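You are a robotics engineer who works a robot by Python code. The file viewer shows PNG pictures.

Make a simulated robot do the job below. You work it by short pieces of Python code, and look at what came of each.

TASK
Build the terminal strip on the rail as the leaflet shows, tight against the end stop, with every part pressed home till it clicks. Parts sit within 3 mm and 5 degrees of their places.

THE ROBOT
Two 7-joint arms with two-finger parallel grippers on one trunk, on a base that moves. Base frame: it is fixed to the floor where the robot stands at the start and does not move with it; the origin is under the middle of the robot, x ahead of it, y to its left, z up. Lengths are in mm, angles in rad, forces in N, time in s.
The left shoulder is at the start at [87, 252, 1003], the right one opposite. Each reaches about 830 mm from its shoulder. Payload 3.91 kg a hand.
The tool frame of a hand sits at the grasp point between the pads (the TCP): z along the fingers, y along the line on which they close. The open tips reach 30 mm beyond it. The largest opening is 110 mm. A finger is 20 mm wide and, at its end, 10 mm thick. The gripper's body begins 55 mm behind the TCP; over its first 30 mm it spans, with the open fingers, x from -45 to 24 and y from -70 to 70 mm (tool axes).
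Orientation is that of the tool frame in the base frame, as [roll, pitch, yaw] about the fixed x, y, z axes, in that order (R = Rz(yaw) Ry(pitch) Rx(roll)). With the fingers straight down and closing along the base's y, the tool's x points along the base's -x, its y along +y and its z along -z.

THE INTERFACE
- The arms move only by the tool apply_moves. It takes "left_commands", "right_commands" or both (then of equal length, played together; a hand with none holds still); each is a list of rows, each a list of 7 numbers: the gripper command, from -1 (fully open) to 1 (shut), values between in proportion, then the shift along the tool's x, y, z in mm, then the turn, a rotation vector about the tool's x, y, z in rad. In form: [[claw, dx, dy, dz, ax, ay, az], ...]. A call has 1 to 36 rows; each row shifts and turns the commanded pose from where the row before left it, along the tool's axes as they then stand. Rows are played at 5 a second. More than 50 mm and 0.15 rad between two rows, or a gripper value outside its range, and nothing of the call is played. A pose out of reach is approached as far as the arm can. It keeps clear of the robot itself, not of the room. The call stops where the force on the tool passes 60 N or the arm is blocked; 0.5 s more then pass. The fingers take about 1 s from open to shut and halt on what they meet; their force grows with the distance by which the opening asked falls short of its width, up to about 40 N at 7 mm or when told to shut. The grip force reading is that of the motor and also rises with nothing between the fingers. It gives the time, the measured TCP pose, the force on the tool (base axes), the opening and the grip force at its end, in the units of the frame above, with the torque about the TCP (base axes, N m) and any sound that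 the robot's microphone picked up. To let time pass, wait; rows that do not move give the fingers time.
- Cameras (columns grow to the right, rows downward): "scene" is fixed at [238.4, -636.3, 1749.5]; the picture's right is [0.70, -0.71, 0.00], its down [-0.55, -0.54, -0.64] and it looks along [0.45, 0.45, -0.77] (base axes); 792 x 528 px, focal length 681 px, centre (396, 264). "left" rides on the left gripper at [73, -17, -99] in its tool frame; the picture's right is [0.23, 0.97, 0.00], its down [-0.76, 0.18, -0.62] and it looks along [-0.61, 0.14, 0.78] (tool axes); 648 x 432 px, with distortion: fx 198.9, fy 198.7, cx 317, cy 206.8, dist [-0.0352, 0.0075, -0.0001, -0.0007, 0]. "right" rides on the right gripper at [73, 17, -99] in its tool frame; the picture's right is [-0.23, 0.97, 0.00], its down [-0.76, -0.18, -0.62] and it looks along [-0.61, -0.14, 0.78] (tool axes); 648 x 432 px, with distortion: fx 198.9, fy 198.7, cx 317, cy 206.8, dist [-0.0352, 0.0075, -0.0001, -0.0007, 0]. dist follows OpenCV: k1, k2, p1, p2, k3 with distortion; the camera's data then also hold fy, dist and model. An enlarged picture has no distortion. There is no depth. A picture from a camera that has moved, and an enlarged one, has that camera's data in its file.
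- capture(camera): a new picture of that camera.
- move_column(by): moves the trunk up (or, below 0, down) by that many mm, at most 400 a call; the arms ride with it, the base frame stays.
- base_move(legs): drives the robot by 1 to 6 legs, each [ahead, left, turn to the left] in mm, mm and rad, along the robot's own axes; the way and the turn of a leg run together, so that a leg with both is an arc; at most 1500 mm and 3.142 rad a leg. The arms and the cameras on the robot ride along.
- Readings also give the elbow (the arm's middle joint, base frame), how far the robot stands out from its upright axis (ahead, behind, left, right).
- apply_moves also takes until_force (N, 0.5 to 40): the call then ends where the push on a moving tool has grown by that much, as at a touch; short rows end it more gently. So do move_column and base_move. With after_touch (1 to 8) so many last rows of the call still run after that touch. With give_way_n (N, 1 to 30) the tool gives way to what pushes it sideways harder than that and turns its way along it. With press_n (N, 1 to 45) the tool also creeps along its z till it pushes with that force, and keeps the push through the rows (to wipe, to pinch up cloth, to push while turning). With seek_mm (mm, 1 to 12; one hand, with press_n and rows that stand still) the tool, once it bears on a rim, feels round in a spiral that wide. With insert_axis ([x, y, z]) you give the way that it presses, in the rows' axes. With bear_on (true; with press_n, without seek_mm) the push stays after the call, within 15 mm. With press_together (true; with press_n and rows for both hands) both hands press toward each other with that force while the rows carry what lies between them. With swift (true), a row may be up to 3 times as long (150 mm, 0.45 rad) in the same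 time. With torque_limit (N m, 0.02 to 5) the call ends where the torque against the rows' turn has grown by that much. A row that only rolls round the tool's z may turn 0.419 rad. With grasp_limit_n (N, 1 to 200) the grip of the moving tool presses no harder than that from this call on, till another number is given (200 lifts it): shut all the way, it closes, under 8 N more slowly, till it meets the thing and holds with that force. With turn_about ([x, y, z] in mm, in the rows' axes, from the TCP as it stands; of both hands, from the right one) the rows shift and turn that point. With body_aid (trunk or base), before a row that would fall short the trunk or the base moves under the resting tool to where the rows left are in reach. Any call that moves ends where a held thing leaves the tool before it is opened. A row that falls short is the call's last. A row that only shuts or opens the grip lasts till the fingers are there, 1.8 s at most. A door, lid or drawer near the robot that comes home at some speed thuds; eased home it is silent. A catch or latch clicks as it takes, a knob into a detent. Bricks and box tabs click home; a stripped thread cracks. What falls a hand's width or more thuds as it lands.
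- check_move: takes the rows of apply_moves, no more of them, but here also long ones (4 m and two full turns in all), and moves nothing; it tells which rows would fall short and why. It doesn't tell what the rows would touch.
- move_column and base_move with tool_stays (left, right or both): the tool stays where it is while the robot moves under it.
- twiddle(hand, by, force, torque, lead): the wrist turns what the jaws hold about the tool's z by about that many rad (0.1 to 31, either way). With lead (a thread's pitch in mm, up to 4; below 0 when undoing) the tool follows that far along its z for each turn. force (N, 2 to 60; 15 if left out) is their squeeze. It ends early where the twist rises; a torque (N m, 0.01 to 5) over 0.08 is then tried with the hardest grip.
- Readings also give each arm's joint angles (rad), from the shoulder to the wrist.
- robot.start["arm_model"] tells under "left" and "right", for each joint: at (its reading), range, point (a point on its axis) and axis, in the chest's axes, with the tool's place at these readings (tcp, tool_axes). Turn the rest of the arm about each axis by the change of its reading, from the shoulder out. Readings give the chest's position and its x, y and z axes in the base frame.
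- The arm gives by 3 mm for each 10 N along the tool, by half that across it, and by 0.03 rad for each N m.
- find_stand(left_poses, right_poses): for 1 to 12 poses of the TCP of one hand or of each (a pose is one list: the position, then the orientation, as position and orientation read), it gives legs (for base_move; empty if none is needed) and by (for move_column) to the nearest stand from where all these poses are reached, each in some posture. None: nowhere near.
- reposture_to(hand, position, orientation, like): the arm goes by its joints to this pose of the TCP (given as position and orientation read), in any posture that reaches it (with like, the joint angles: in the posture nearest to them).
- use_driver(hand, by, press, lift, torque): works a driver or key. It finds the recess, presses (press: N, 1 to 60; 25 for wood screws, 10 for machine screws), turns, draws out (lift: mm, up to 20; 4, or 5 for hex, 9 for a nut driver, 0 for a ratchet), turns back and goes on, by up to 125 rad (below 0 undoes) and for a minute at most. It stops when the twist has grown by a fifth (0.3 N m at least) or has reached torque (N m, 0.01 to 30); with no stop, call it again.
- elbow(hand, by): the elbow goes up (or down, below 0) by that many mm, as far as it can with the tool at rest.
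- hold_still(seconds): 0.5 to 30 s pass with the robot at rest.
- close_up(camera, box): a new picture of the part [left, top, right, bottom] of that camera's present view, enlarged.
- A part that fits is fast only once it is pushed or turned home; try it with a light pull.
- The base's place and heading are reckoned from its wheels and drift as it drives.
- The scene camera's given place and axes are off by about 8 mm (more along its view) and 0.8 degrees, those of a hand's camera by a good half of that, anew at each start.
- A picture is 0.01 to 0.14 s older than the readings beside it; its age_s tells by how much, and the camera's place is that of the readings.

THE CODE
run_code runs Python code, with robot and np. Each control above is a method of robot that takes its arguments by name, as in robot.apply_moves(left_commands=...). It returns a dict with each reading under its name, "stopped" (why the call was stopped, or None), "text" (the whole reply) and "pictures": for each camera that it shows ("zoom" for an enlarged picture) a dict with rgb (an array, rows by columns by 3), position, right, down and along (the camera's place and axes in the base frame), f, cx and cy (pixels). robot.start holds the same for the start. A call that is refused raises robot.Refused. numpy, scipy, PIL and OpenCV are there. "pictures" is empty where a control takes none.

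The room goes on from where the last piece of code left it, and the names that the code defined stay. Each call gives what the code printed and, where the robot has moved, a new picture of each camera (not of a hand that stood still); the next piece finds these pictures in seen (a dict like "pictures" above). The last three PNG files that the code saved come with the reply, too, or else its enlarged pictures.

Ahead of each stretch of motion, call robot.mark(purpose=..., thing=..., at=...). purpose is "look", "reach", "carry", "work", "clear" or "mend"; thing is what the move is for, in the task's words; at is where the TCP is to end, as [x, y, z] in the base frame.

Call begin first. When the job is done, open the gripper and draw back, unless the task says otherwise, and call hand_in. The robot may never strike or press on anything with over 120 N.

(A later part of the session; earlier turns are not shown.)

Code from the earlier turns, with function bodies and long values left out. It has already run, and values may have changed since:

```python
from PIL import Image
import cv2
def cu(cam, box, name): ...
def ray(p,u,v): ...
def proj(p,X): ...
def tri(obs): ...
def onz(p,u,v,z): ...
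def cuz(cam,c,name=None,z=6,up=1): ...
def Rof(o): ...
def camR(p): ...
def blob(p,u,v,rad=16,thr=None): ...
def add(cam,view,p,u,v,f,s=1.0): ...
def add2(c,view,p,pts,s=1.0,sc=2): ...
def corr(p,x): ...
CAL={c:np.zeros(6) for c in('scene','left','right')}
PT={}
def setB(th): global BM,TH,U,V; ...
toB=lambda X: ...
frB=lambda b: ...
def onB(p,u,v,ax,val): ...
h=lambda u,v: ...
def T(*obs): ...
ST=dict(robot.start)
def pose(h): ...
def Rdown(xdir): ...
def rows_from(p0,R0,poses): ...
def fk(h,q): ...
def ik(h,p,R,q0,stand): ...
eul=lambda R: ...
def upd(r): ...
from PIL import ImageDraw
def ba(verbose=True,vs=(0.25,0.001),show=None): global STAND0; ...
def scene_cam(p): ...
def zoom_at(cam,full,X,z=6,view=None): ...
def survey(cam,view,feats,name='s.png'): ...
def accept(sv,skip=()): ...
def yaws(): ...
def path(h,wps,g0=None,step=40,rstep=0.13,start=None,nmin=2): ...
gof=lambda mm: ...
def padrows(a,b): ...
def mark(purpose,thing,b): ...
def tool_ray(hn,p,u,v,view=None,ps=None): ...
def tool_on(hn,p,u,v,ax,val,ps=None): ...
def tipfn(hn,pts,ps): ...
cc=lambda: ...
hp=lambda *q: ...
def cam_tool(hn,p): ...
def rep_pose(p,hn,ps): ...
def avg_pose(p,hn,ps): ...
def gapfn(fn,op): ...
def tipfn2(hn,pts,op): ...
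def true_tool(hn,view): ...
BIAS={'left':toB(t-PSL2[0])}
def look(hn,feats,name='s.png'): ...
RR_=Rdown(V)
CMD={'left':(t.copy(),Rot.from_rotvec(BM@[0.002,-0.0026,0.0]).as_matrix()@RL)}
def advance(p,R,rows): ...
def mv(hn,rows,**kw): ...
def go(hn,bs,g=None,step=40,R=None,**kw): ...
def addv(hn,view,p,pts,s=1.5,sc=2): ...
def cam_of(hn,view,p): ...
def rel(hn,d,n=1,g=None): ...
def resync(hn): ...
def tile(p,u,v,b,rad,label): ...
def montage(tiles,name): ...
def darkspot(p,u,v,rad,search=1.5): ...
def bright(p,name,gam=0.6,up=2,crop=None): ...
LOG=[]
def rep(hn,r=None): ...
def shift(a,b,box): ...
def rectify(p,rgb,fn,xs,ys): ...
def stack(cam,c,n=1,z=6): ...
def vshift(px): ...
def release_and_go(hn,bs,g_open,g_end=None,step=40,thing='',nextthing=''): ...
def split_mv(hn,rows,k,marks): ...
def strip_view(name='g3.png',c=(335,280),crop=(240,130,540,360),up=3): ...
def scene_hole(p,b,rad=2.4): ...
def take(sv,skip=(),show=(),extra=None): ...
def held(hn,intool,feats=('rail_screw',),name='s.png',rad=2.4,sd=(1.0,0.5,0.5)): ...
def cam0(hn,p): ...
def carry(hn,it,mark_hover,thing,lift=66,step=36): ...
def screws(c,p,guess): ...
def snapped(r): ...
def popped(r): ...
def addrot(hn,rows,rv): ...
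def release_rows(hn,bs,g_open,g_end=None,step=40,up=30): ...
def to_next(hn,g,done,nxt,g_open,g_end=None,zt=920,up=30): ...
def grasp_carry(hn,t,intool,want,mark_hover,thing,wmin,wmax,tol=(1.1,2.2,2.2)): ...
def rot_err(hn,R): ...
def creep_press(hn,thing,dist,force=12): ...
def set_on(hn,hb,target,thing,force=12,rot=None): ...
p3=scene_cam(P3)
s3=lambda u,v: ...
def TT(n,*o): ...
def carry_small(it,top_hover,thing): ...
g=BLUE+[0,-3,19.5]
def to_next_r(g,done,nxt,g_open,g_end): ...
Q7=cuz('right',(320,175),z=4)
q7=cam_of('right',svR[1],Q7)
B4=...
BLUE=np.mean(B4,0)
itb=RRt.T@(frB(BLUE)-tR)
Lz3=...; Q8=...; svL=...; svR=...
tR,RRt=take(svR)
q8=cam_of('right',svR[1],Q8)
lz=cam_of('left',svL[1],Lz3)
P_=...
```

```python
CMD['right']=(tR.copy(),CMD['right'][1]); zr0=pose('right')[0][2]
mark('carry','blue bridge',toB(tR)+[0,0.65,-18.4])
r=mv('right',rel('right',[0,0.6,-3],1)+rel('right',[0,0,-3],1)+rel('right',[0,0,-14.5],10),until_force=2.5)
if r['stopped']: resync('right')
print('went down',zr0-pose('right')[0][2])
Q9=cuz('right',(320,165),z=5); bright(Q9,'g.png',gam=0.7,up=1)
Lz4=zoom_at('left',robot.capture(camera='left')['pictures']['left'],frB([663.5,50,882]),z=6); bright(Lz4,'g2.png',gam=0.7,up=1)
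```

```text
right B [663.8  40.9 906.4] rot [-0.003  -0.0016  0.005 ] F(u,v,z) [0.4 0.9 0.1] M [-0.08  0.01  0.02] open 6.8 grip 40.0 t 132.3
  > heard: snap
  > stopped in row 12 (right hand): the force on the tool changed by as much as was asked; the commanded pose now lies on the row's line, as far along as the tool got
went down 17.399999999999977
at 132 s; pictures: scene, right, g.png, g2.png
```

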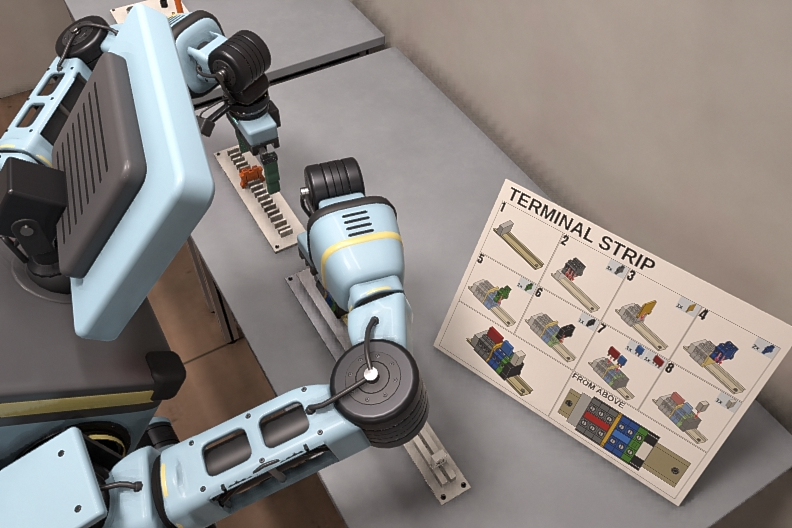

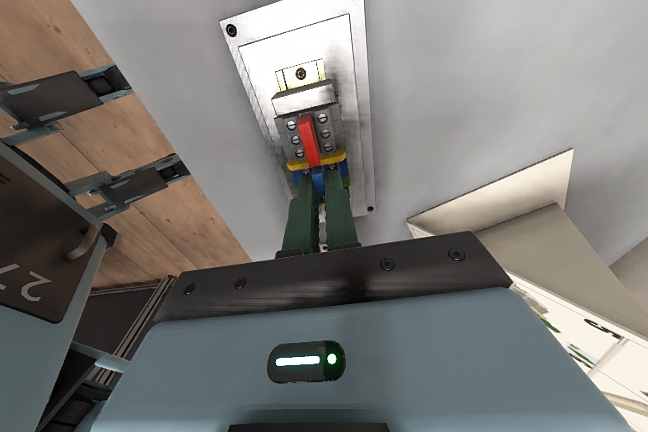

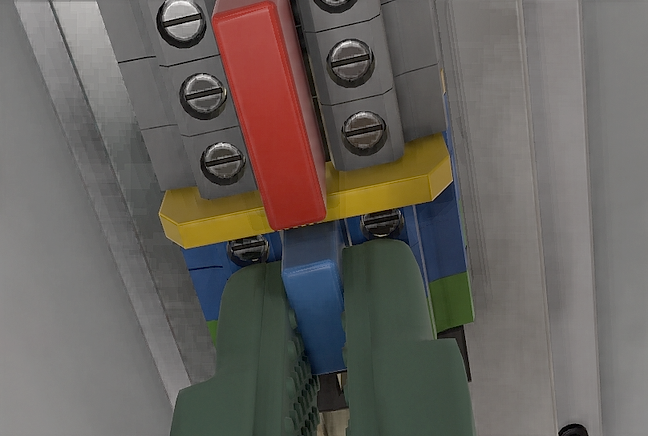

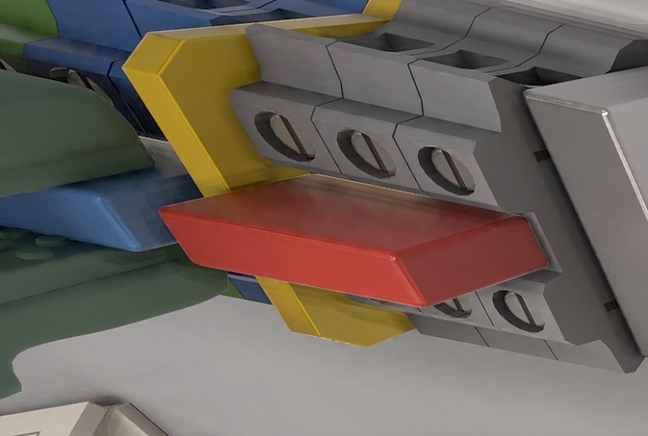

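```python
BIAS['right']=np.array([-0.3,0.9,-0.4])
MK=np.array([653.6,-264.0,839.4]); g=MK+[-0.5,0.5,18]
ok=to_next_r(g,'blue bridge','white marker',gof(26),gof(40))
svR=look('right',['sm_nr','sm_fr'],'s.png')
Q10=cuz('right',(320,185),z=4); bright(Q10,'g.png',gam=1.0)
Z11=strip_view(crop=(250,120,640,500),up=2)
```

```text
right B [663.   41.5 906.2] rot [-0.003  -0.0016  0.005 ] F(u,v,z) [ 0.  -0.8 -0.7] M [0.02 0.03 0.02] open 25.8 grip 0.1 t 132.9
  > left_mean force: [0.19, 0.26, -0.2]
  > right_mean force: [0.13, 0.09, -0.16]
right B [ 654.8 -263.1  857.7] rot [-0.003  -0.0036  0.005 ] F(u,v,z) [ 0.4  0.3 -0.2] M [ 0.   -0.01  0.02] open 39.5 grip 0.0 t 136.0
at 136 s; pictures: scene, right, s.png, g.png, g3.png
```

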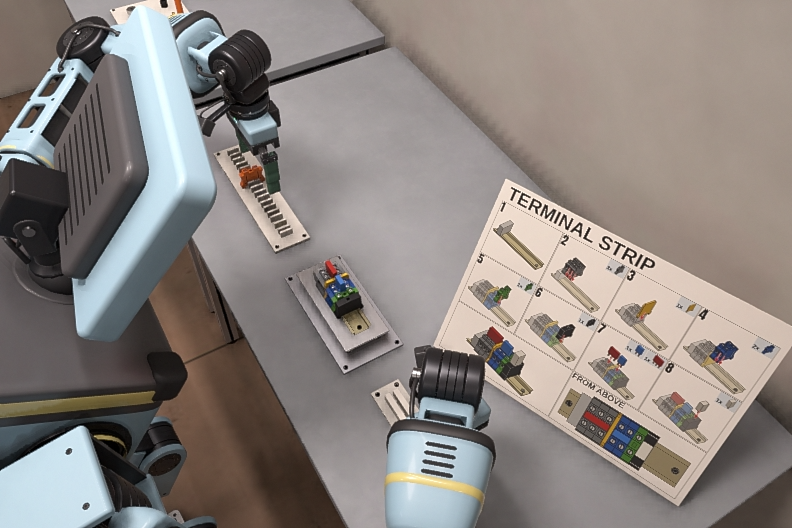

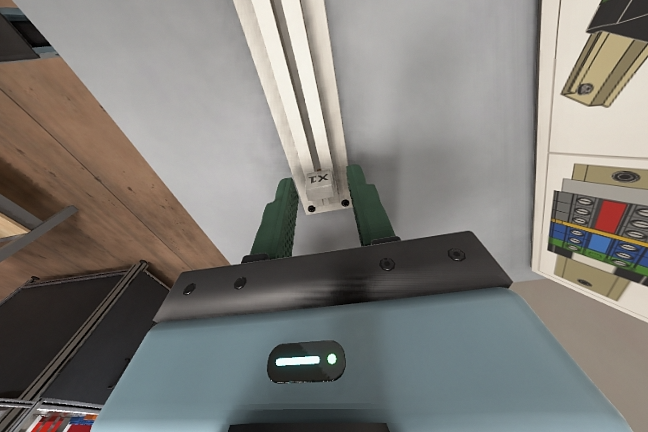

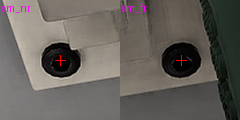

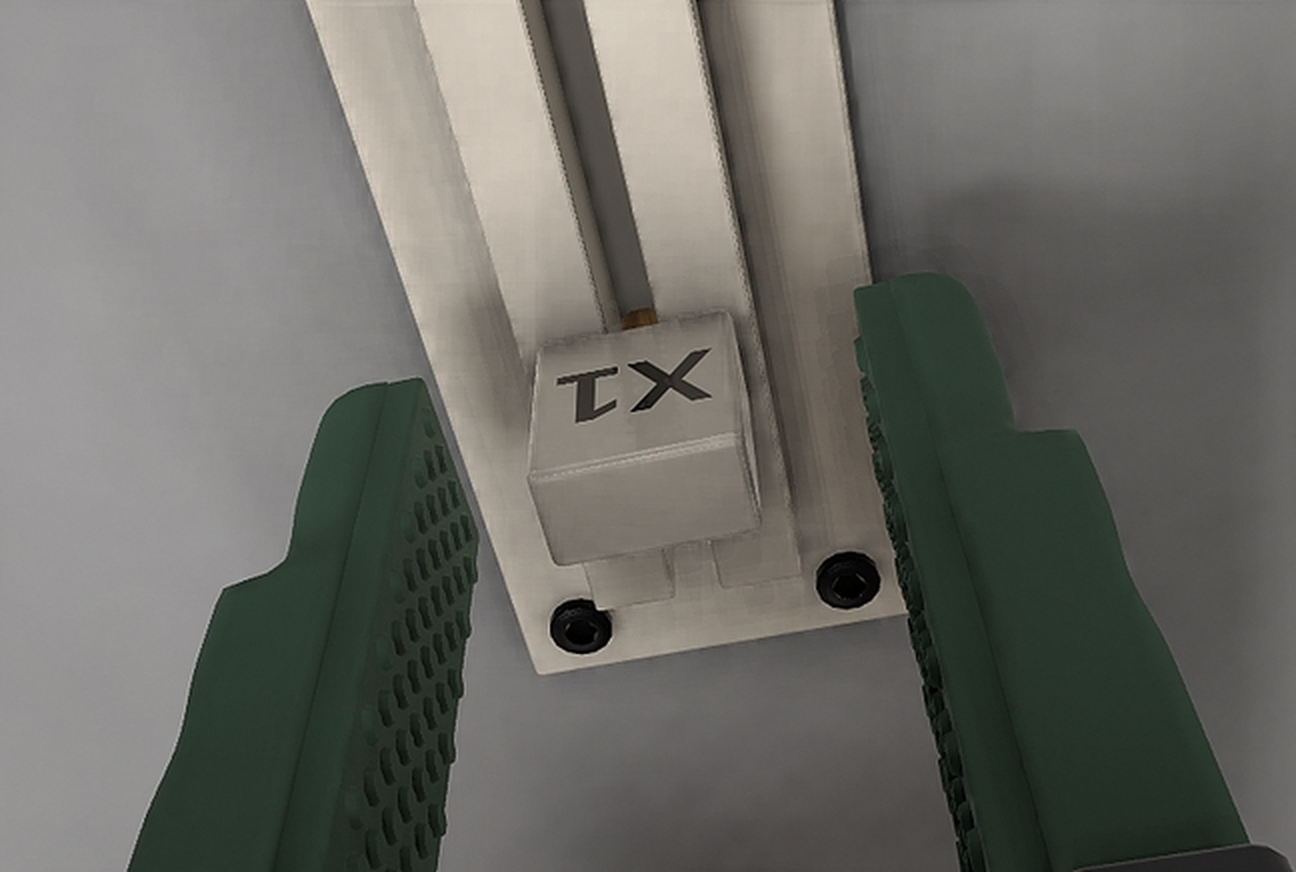

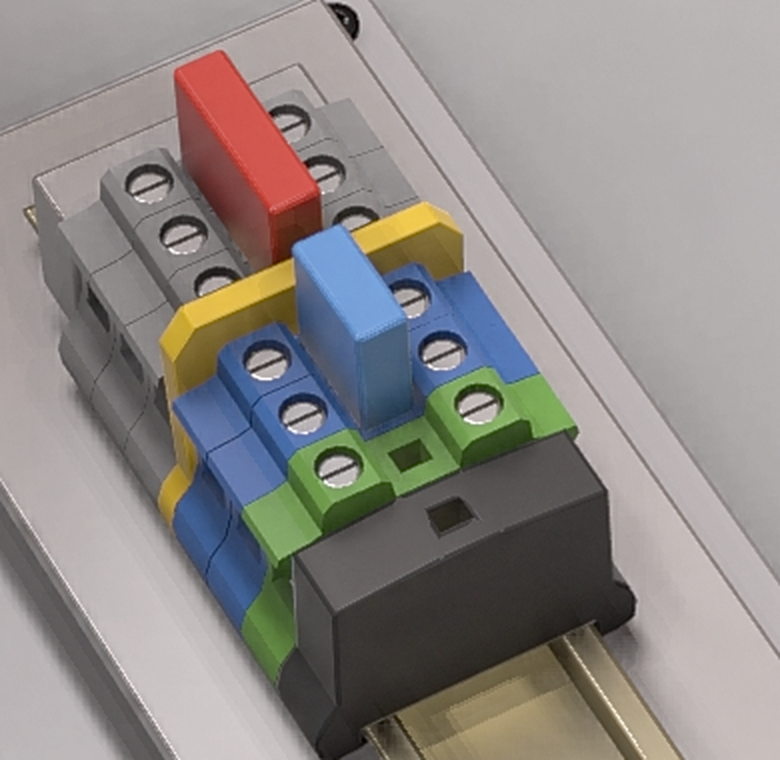

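```python
tR,RRt=take(svR); q10=cam_of('right',svR[1],Q10)
M4=[TT('marker',(q10,*h(*x)),(p3,*s3(*y))) for x,y in(((528,476),(569,825)),((741,434),(705,751)),((761,527),(754,820)),((556,567),(617,898)))]
MK=np.mean(M4,0); itm=RRt.T@(frB(MK)-tR); print(MK.round(1),itm.round(1))
CMD['right']=(0.5*(tR+CMD['right'][0]),CMD['right'][1])
mark('reach','white marker',toB(tR))
r=mv('right',(rel('right',[itm[1]*0.8,0,0],1,g=gof(28)) if abs(itm[1])>0.9 else [])+[[1,0,0,0,0,0,0]])
svR=look('right',['sm_nr','sm_fr'],'s.png'); itm[1]=0
if 16<ST['right_opening']<23:
    r=carry_small(itm,[663.6,19.4,865.2+5+11+23],'white marker')
    svR=look('right',['rail_screw2','base_nr','base_fr','hs6'],'s.png')
    Q11=cuz('right',(320,165),z=5); bright(Q11,'g.png',gam=0.7)
    Lz5=cuz('left',(54,100),z=6); bright(Lz5,'g2.png',gam=0.7)
```

```text
right43 true [ 654.9 -262.9  857.2] bias [ 0.1  0.2 -0.5] rot [-0.0035 -0.0025  0.007 ] max res 0.4
marker [ 644.  -258.7  839.5] [0.0, 0.0]
marker [ 663.3 -258.9  838.9] [0.1, 0.1]
marker [ 663.4 -269.1  839.1] [0.0, 0.0]
marker [ 644.  -269.2  839.5] [0.0, 0.0]
[ 653.7 -264.   839.2] [-1.  -1.3 17.9]
right B [ 653.7 -263.   857.2] rot [-0.004  -0.0026  0.008 ] F(u,v,z) [-0.5  0.8  0.3] M [0.01 0.02 0.04] open 18.8 grip 40.2 t 137.0
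right B [662.8  19.9 921.8] rot [-0.004  -0.0016  0.006 ] F(u,v,z) [-0.4  0.8 -0.8] M [ 0.   -0.01 -0.04] open 18.8 grip 40.2 t 139.8
at 140 s; pictures: scene, right, s.png, g.png, g2.png
```

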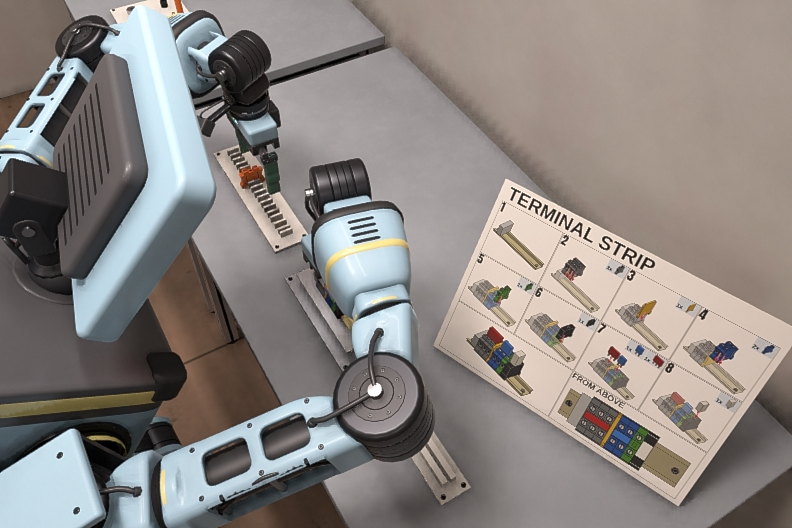

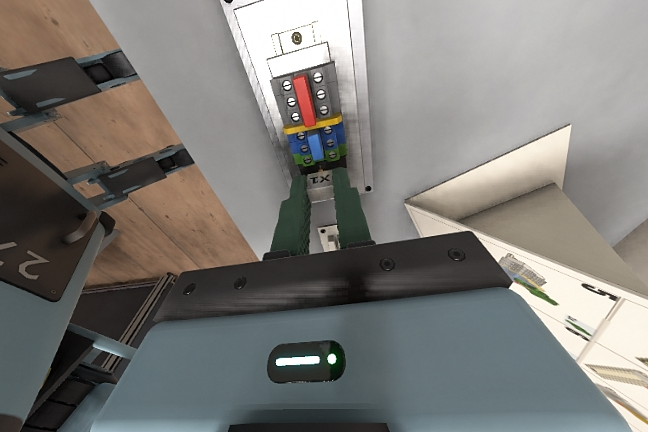

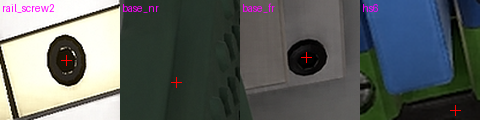

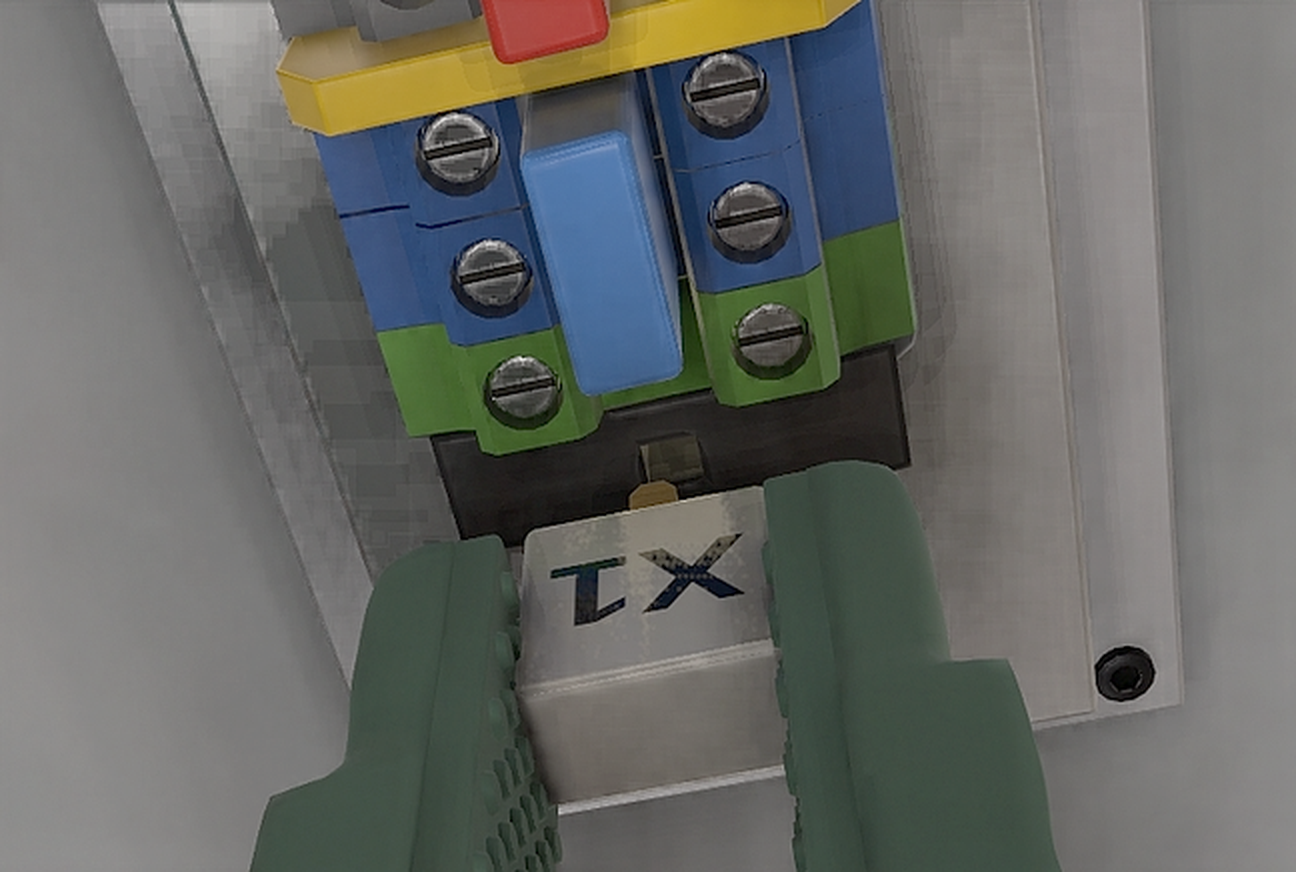

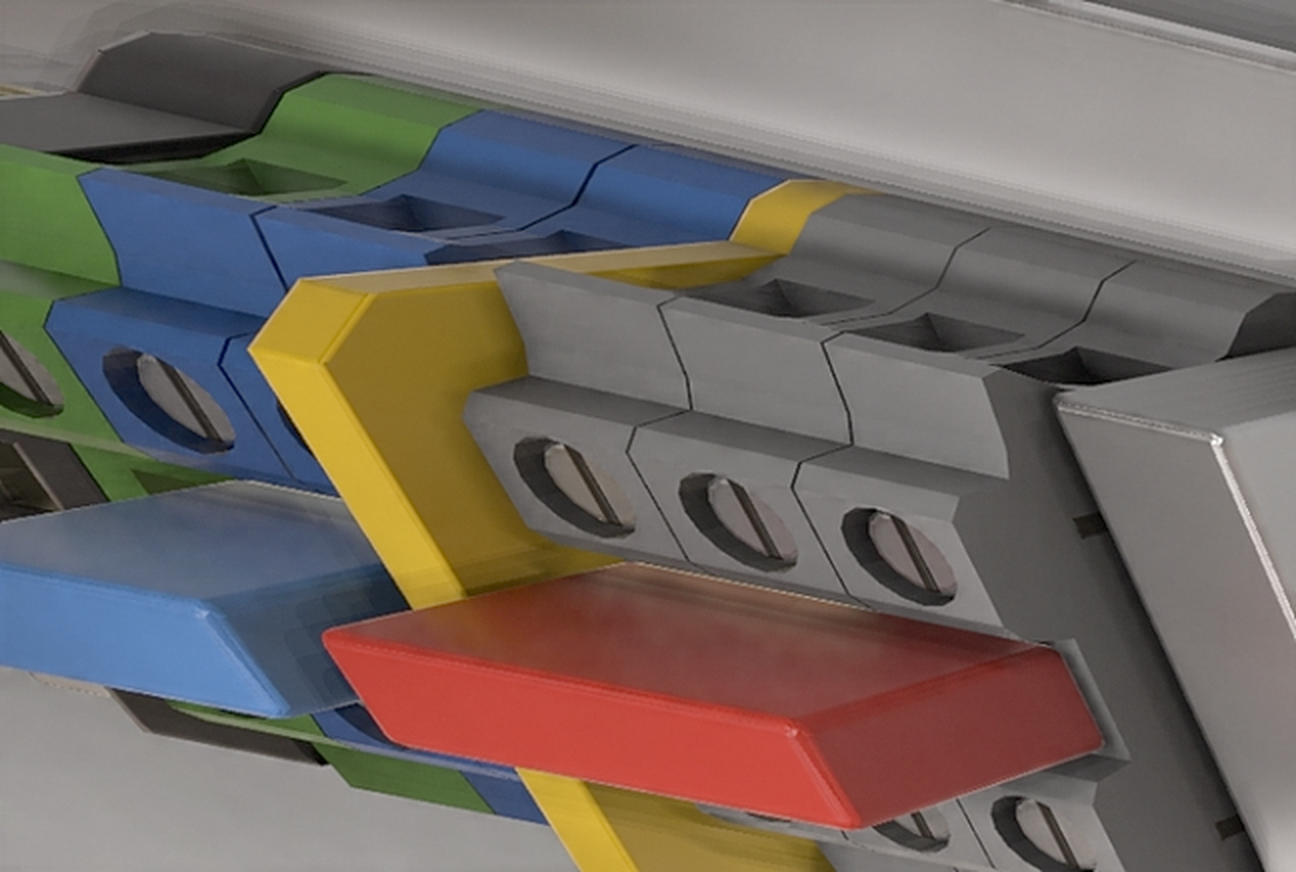

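```python
fd=dict(svR[2])
for nm,b_,q in(('c1',P_[2],(328,136)),('c2',P_[6],(500,65)),('c3',P_[7],(610,42)),('c4',P_[4],(315,84))):
    PT[nm]=frB(b_); fd[nm]=(Q11,*h(*q))
tR,RRt=take((svR[0],svR[1],fd),skip=('base_nr','hs6'))
tR2,_=take(svR,skip=('base_nr','hs6'))
tR,RRt=take((svR[0],svR[1],fd),skip=('base_nr','hs6'))
q11=cam_of('right',svR[1],Q11)
top=toB(tR+RRt@itm); print('marker top centre',top.round(1))
for n,q in(('top +v near',(519,693)),('top +v far',(776,643)),('top -v near',(558,806))): print(n,onB(q11,*h(*q),2,top[2]).round(1))
print('bottom +v near',onB(q11,*h(524,531),1,top[1]+5.3).round(1),'pin',onB(q11,*h(653,481),1,top[1]+1.0).round(1))
print('socket',onB(q11,*h(673,458),2,865.2).round(1),'clamp edges',onB(q11,*h(650,407),2,865.4).round(1),onB(q11,*h(430,436),2,863).round(1),onB(q11,*h(895,345),2,863).round(1),onB(q11,*h(911,468),2,863).round(1))
```

```text
right45 true [662.2  20.8 921.6] bias [-0.6  0.9 -0.2] rot [-0.0037 -0.0025  0.0061] max res 1.2
right45 true [662.1  20.5 921.8] bias [-0.7  0.6 -0. ] rot [-0.0032 -0.0027  0.0063] max res 1.3
right45 true [662.2  20.8 921.6] bias [-0.6  0.9 -0.2] rot [-0.0037 -0.0025  0.0061] max res 1.2
marker top centre [662.2  19.7 903.7]
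top +v near [652.5  23.8 903.7]
top +v far [671.3  23.9 903.7]
top -v near [652.8  13.2 903.7]
bottom +v near [652.4  25.  882.4] pin [662.2  20.7 870.2]
socket [663.9  19.9 865.2] clamp edges [663.   25.2 865.4] [643.2  25.6 863. ] [684.4  25.1 863. ] [684.2  13.2 863. ]
at 140 s; pictures: none, as the robot has not moved
```

```python
def intool(p,q,ax,val):
    tc,Rc=cam_tool('right',p); return tool_on('right',p,*h(*q),ax,val,ps=(tc,Rc)).round(2)
for nm,p,pts in(('before',Q10,dict(topP=(634,454),topM=(658,547),bot=(634,327),pin=(639,309),X=(669,379))),('after',Q11,dict(topP=(648,668),topM=(670,787),bot=(644,507),pin=(653,481),X=(693,573)))):
    print(nm,{k:intool(p,q,2,{'topP':17.9,'topM':17.9,'bot':40.7,'pin':51,'X':29}[k]).tolist() for k,q in pts.items()})
X,Y=np.meshgrid(np.arange(-14,14,0.05),np.arange(45,12,-0.05)); ims=[]
for p in(Q10,Q11):
    tc,Rc=cam_tool('right',p); P=tc+np.stack([X.ravel()*0+4.3,X.ravel(),Y.ravel()],1)@Rc.T
    uv=proj(corr(p,CAL['right']),P).astype(np.float32).reshape(X.shape+(2,)); im=cv2.remap(p['rgb'],uv[...,0],uv[...,1],cv2.INTER_CUBIC); ims.append(np.clip((im/im.mean()*130),0,255).astype('uint8'))
I=Image.fromarray(np.hstack(ims)); dr=ImageDraw.Draw(I)
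for z in range(14,45,2):
    y=(45-z)/0.05; dr.text((2,y-5),str(z),fill=(255,0,0))
    for x in(280,560,840): dr.line([x-5,y,x+5,y],fill=(255,0,0))
I.save('g.png')
```

```text
before {'topP': [4.31, -1.17, 17.9], 'topM': [-6.15, -1.25, 17.9], 'bot': [4.56, -1.09, 40.7], 'pin': [1.09, -1.32, 51.0], 'X': [4.69, 2.29, 29.0]}
after {'topP': [3.16, -0.14, 17.9], 'topM': [-7.55, -0.81, 17.9], 'bot': [3.63, -0.18, 40.7], 'pin': [0.38, -0.05, 51.0], 'X': [3.61, 3.52, 29.0]}
at 140 s; pictures: g.png
```

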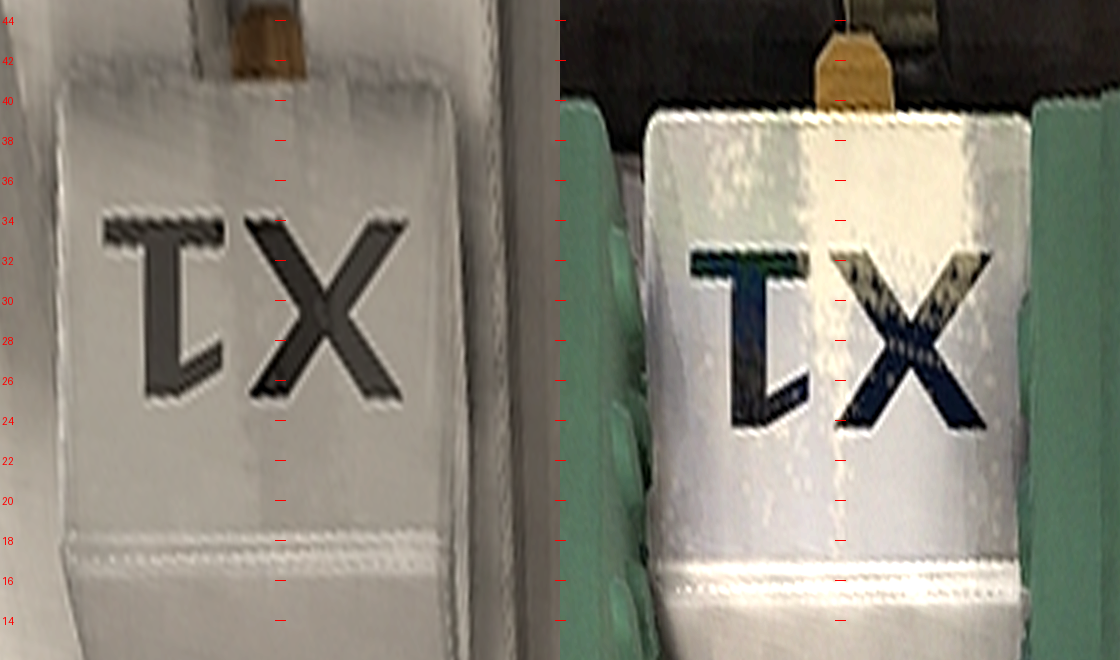

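```python
CMD['right']=(tR.copy(),CMD['right'][1]); zr0=pose('right')[0][2]
mark('carry','white marker',toB(tR)+[1.6,0.3,-16.2])
r=mv('right',rel('right',[1.45,0.25,-2.5],1)+rel('right',[0,0,-2],1)+rel('right',[0,0,-14],10),until_force=2.5)
if r['stopped']: resync('right')
print('went down',zr0-pose('right')[0][2])
Q12=cuz('right',(320,165),z=5); bright(Q12,'g.png',gam=0.7,up=2)
```

```text
right B [663.4  19.5 915.7] rot [-0.003  -0.0016  0.006 ] F(u,v,z) [ 0.2  2.  -0.3] M [ 0.07 -0.04  0.01] open 18.8 grip 40.3 t 141.5
  > stopped in row 6 (right hand): the force on the tool changed by as much as was asked; the commanded pose now lies on the row's line, as far along as the tool got
went down 6.099999999999909
at 142 s; pictures: scene, right, g.png
```

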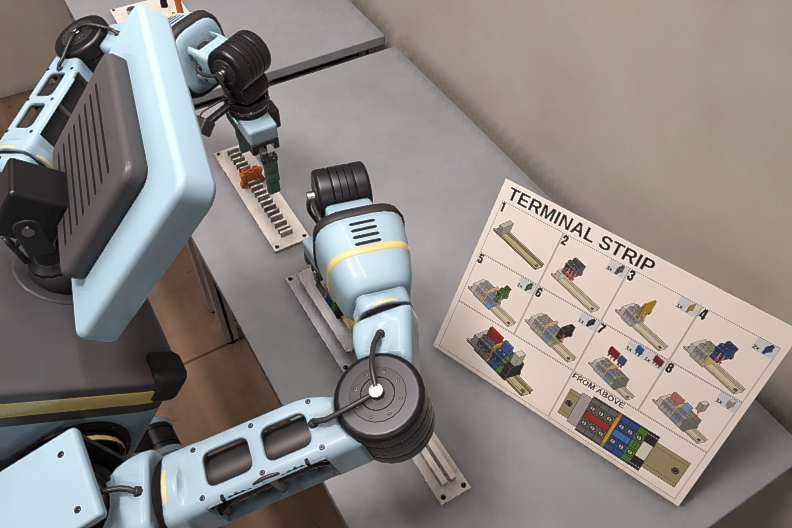

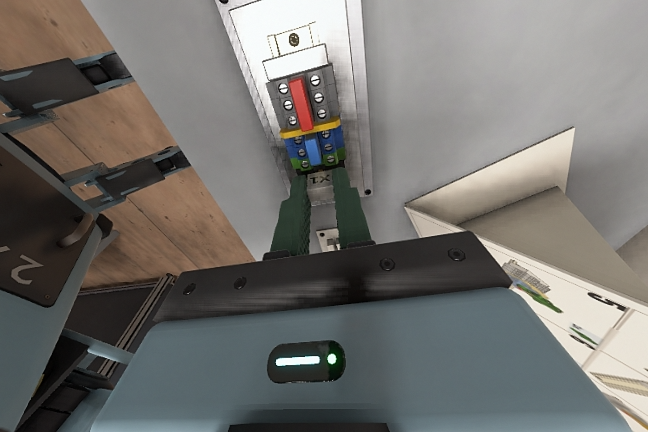

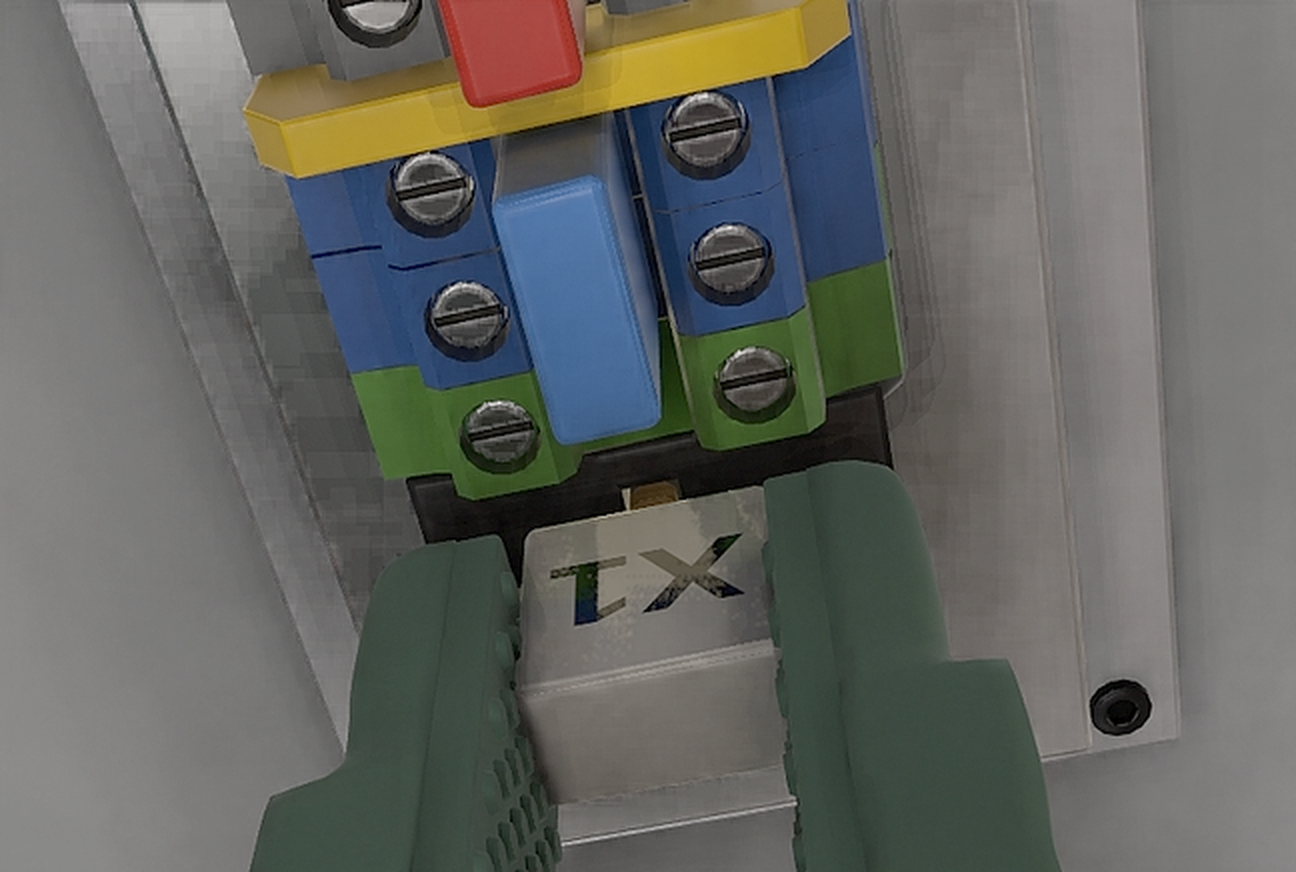

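```python
mark('work','white marker',toB(tR)+[1.6,0.6,-16.2])
r=mv('right',rel('right',[-0.1,0.6,0],1)+rel('right',[0,0,-12.5],9),until_force=3.0)
if r['stopped']: resync('right')
print('went down',zr0-pose('right')[0][2])
Q13=cuz('right',(320,165),z=5); bright(Q13,'g.png',gam=0.7,up=1)
```

```text
right B [664.2  19.7 912.3] rot [-0.003  -0.0016  0.007 ] F(u,v,z) [-0.   0.1 -1.6] M [-0.01 -0.   -0.02] open 18.8 grip 40.0 t 143.0
  > stopped in row 5 (right hand): the force on the tool changed by as much as was asked; the commanded pose now lies on the row's line, as far along as the tool got
went down 9.5
at 143 s; pictures: scene, right, g.png
```

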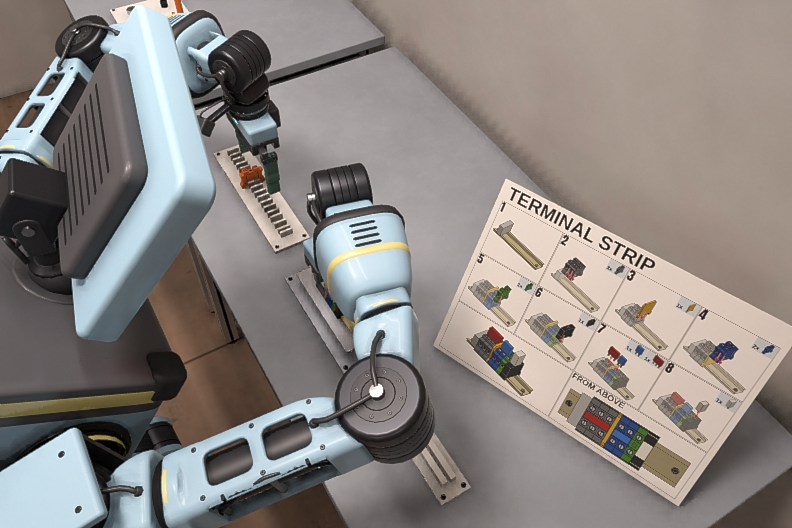

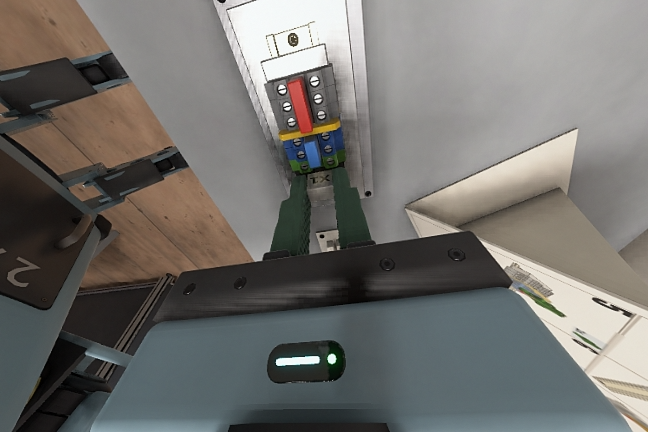

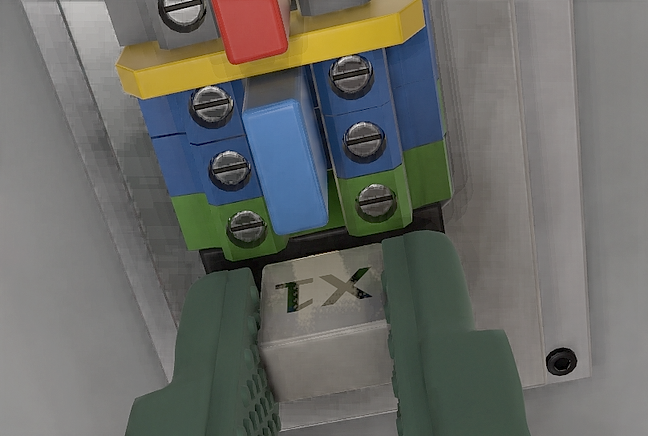

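```python
svR=look('right',['rail_screw2','base_fr','base_nl'],'s.png'); fd=dict(svR[2]); fd.pop('base_nl',None)
Q14=cuz('right',(320,165),z=5); bright(Q14,'g.png',gam=0.7,up=2)
tR,RRt=take((svR[0],svR[1],fd)); itm=np.array([-1.7,-0.1,17.4])
print('marker top',toB(tR+RRt@itm).round(1),'bottom',toB(tR+RRt@(itm+[0,0,22.8])).round(1),'pin tip',toB(tR+RRt@(itm+[0,0,34])).round(1))
print('in hand',shift(Q12,Q14,(270,265,380,350)))
Z12=cuz('scene',(345,305),z=6); bright(Z12,'g3.png',gam=0.7,up=1)
```

```text
right46 true [664.3  21.  912.1] bias [ 0.1  1.3 -0.2] rot [-0.0019 -0.0012  0.0079] max res 1.4
marker top [664.2  19.3 894.7] bottom [664.2  19.2 871.9] pin tip [664.3  19.2 860.7]
in hand (-0.1, -0.01, 0.94)
at 143 s; pictures: s.png, g.png, g3.png
```

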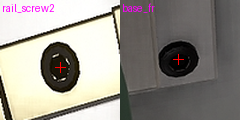

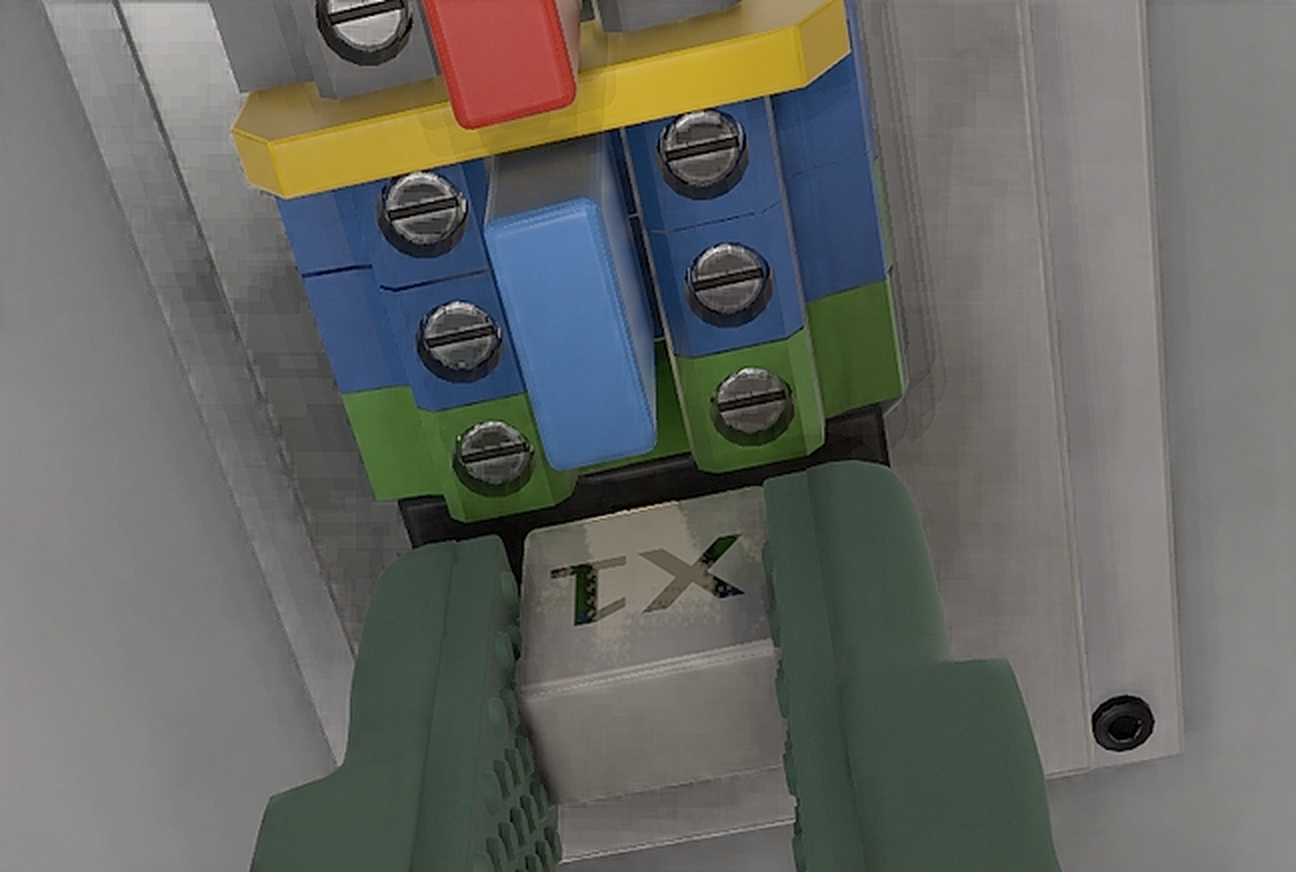

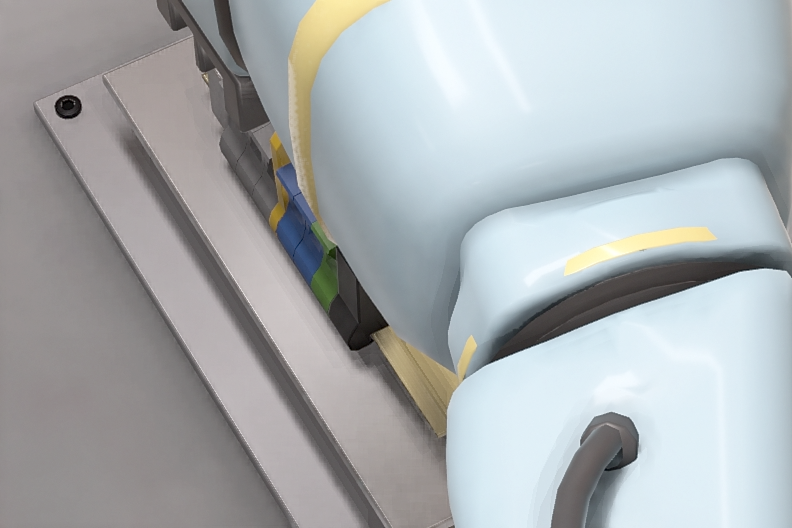

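```python
r=mv('right',rel('right',[-0.4,0.1,0],1)+rel('right',[0,0,-9.5],7),until_force=6.0)
if r['stopped']: resync('right')
print('went down',zr0-pose('right')[0][2])
```

```text
right B [663.8  19.7 911. ] rot [-0.003  -0.0016  0.007 ] F(u,v,z) [ 1.   0.6 -2.1] M [0.01 0.03 0.01] open 18.8 grip 39.6 t 144.8
  > stopped in row 6 (right hand): the force on the tool changed by as much as was asked; the commanded pose now lies on the row's line, as far along as the tool got
went down 10.799999999999955
at 145 s; pictures: scene
```

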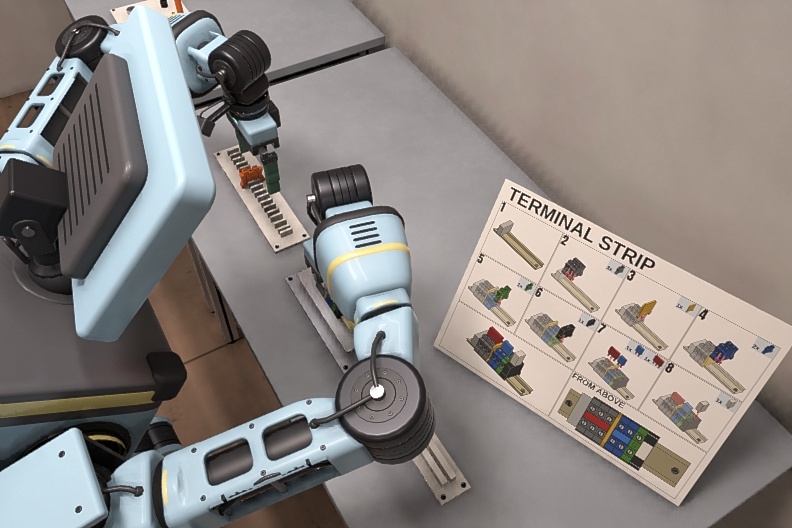

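```python
r=mv('right',rel('right',[0.1,0.1,0],1)+rel('right',[0,0,0],5),press_n=12)
print('went down',zr0-pose('right')[0][2])
Q15=cuz('right',(320,165),z=5); bright(Q15,'g.png',gam=0.7,up=2)
```

```text
right B [663.3  20.6 906.4] rot [-0.002  -0.0056  0.005 ] F(u,v,z) [-0.1 -0.9 10.9] M [-0.06  0.03 -0.01] open 18.8 grip 39.4 t 146.2
  > left_mean force: [0.04, -0.21, -0.13]
  > right_mean force: [-0.05, -1.01, 8.86]
  > heard: snap
went down 15.399999999999977
at 146 s; pictures: scene, right, g.png
```

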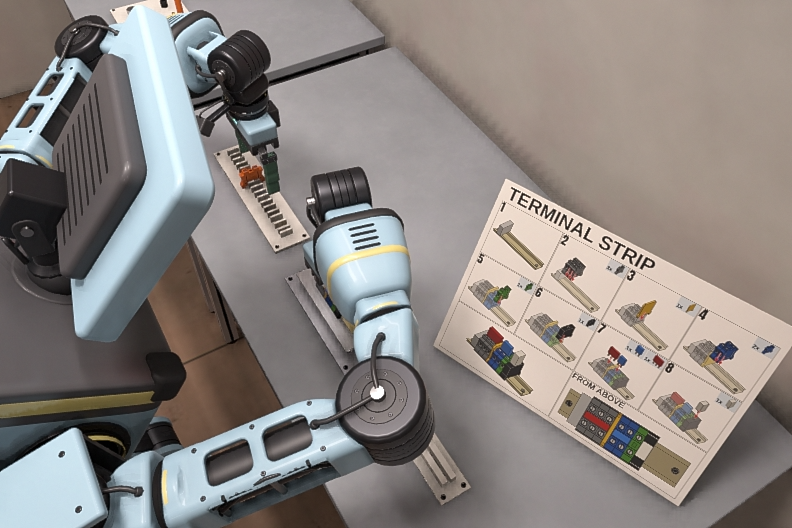

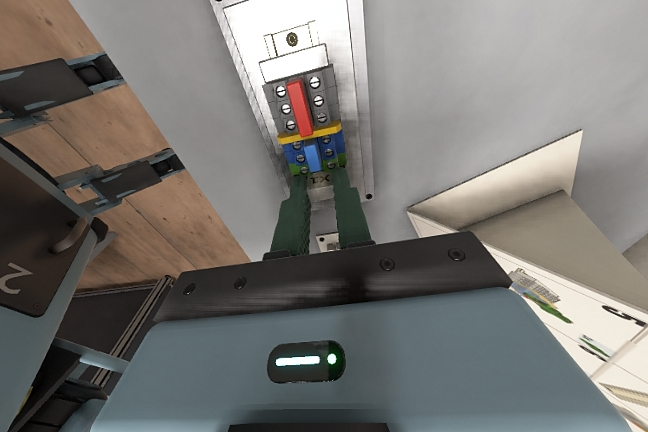

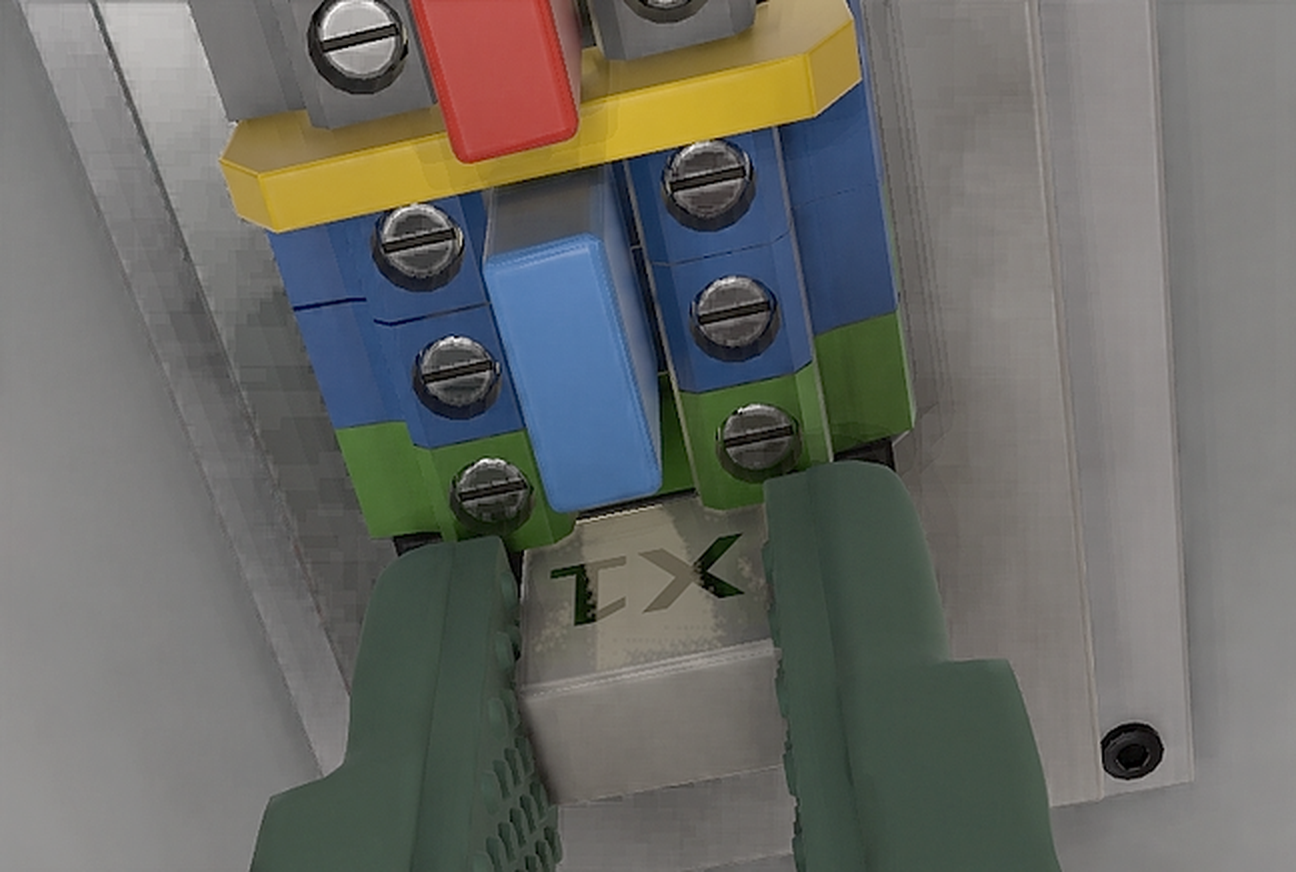

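```python
BIAS['right']=np.array([-0.2,0.9,-0.2])
rows,_,b=release_rows('right',[],gof(40))
end=[640,-200,975]
mark('clear','white marker',end)
r=mv('right',rows)
if not popped(r):
    r=go('right',[b+[0,0,28],[b[0]-2,b[1]-30,952],end],g=[gof(40),gof(60),-1],step=38)
Z13=strip_view('g3.png',c=(338,288),crop=(230,60,640,480),up=3)
print('all sounds:',[l for t_ in LOG for l in t_.split('\n') if l.startswith('heard')])
```

```text
right B [663.5  18.1 903.9] rot [0.003  0.0036 0.008 ] F(u,v,z) [-0.5  0.6  0.6] M [0.01 0.   0.  ] open 39.8 grip 0.0 t 146.9
right B [ 641.5 -201.9  974.2] rot [0.001  0.0016 0.01  ] F(u,v,z) [-0.  -0.2  0.1] M [-0.01  0.01  0.01] open 109.9 grip 0.0 t 149.0
all sounds: ['heard: snap', 'heard: snap', 'heard: snap', 'heard: pop, pop', 'heard: snap, snap', 'heard: snap', 'heard: snap', 'heard: snap', 'heard: snap', 'heard: snap', 'heard: snap', 'heard: snap', 'heard: snap']
at 149 s; pictures: scene, right, g3.png
```

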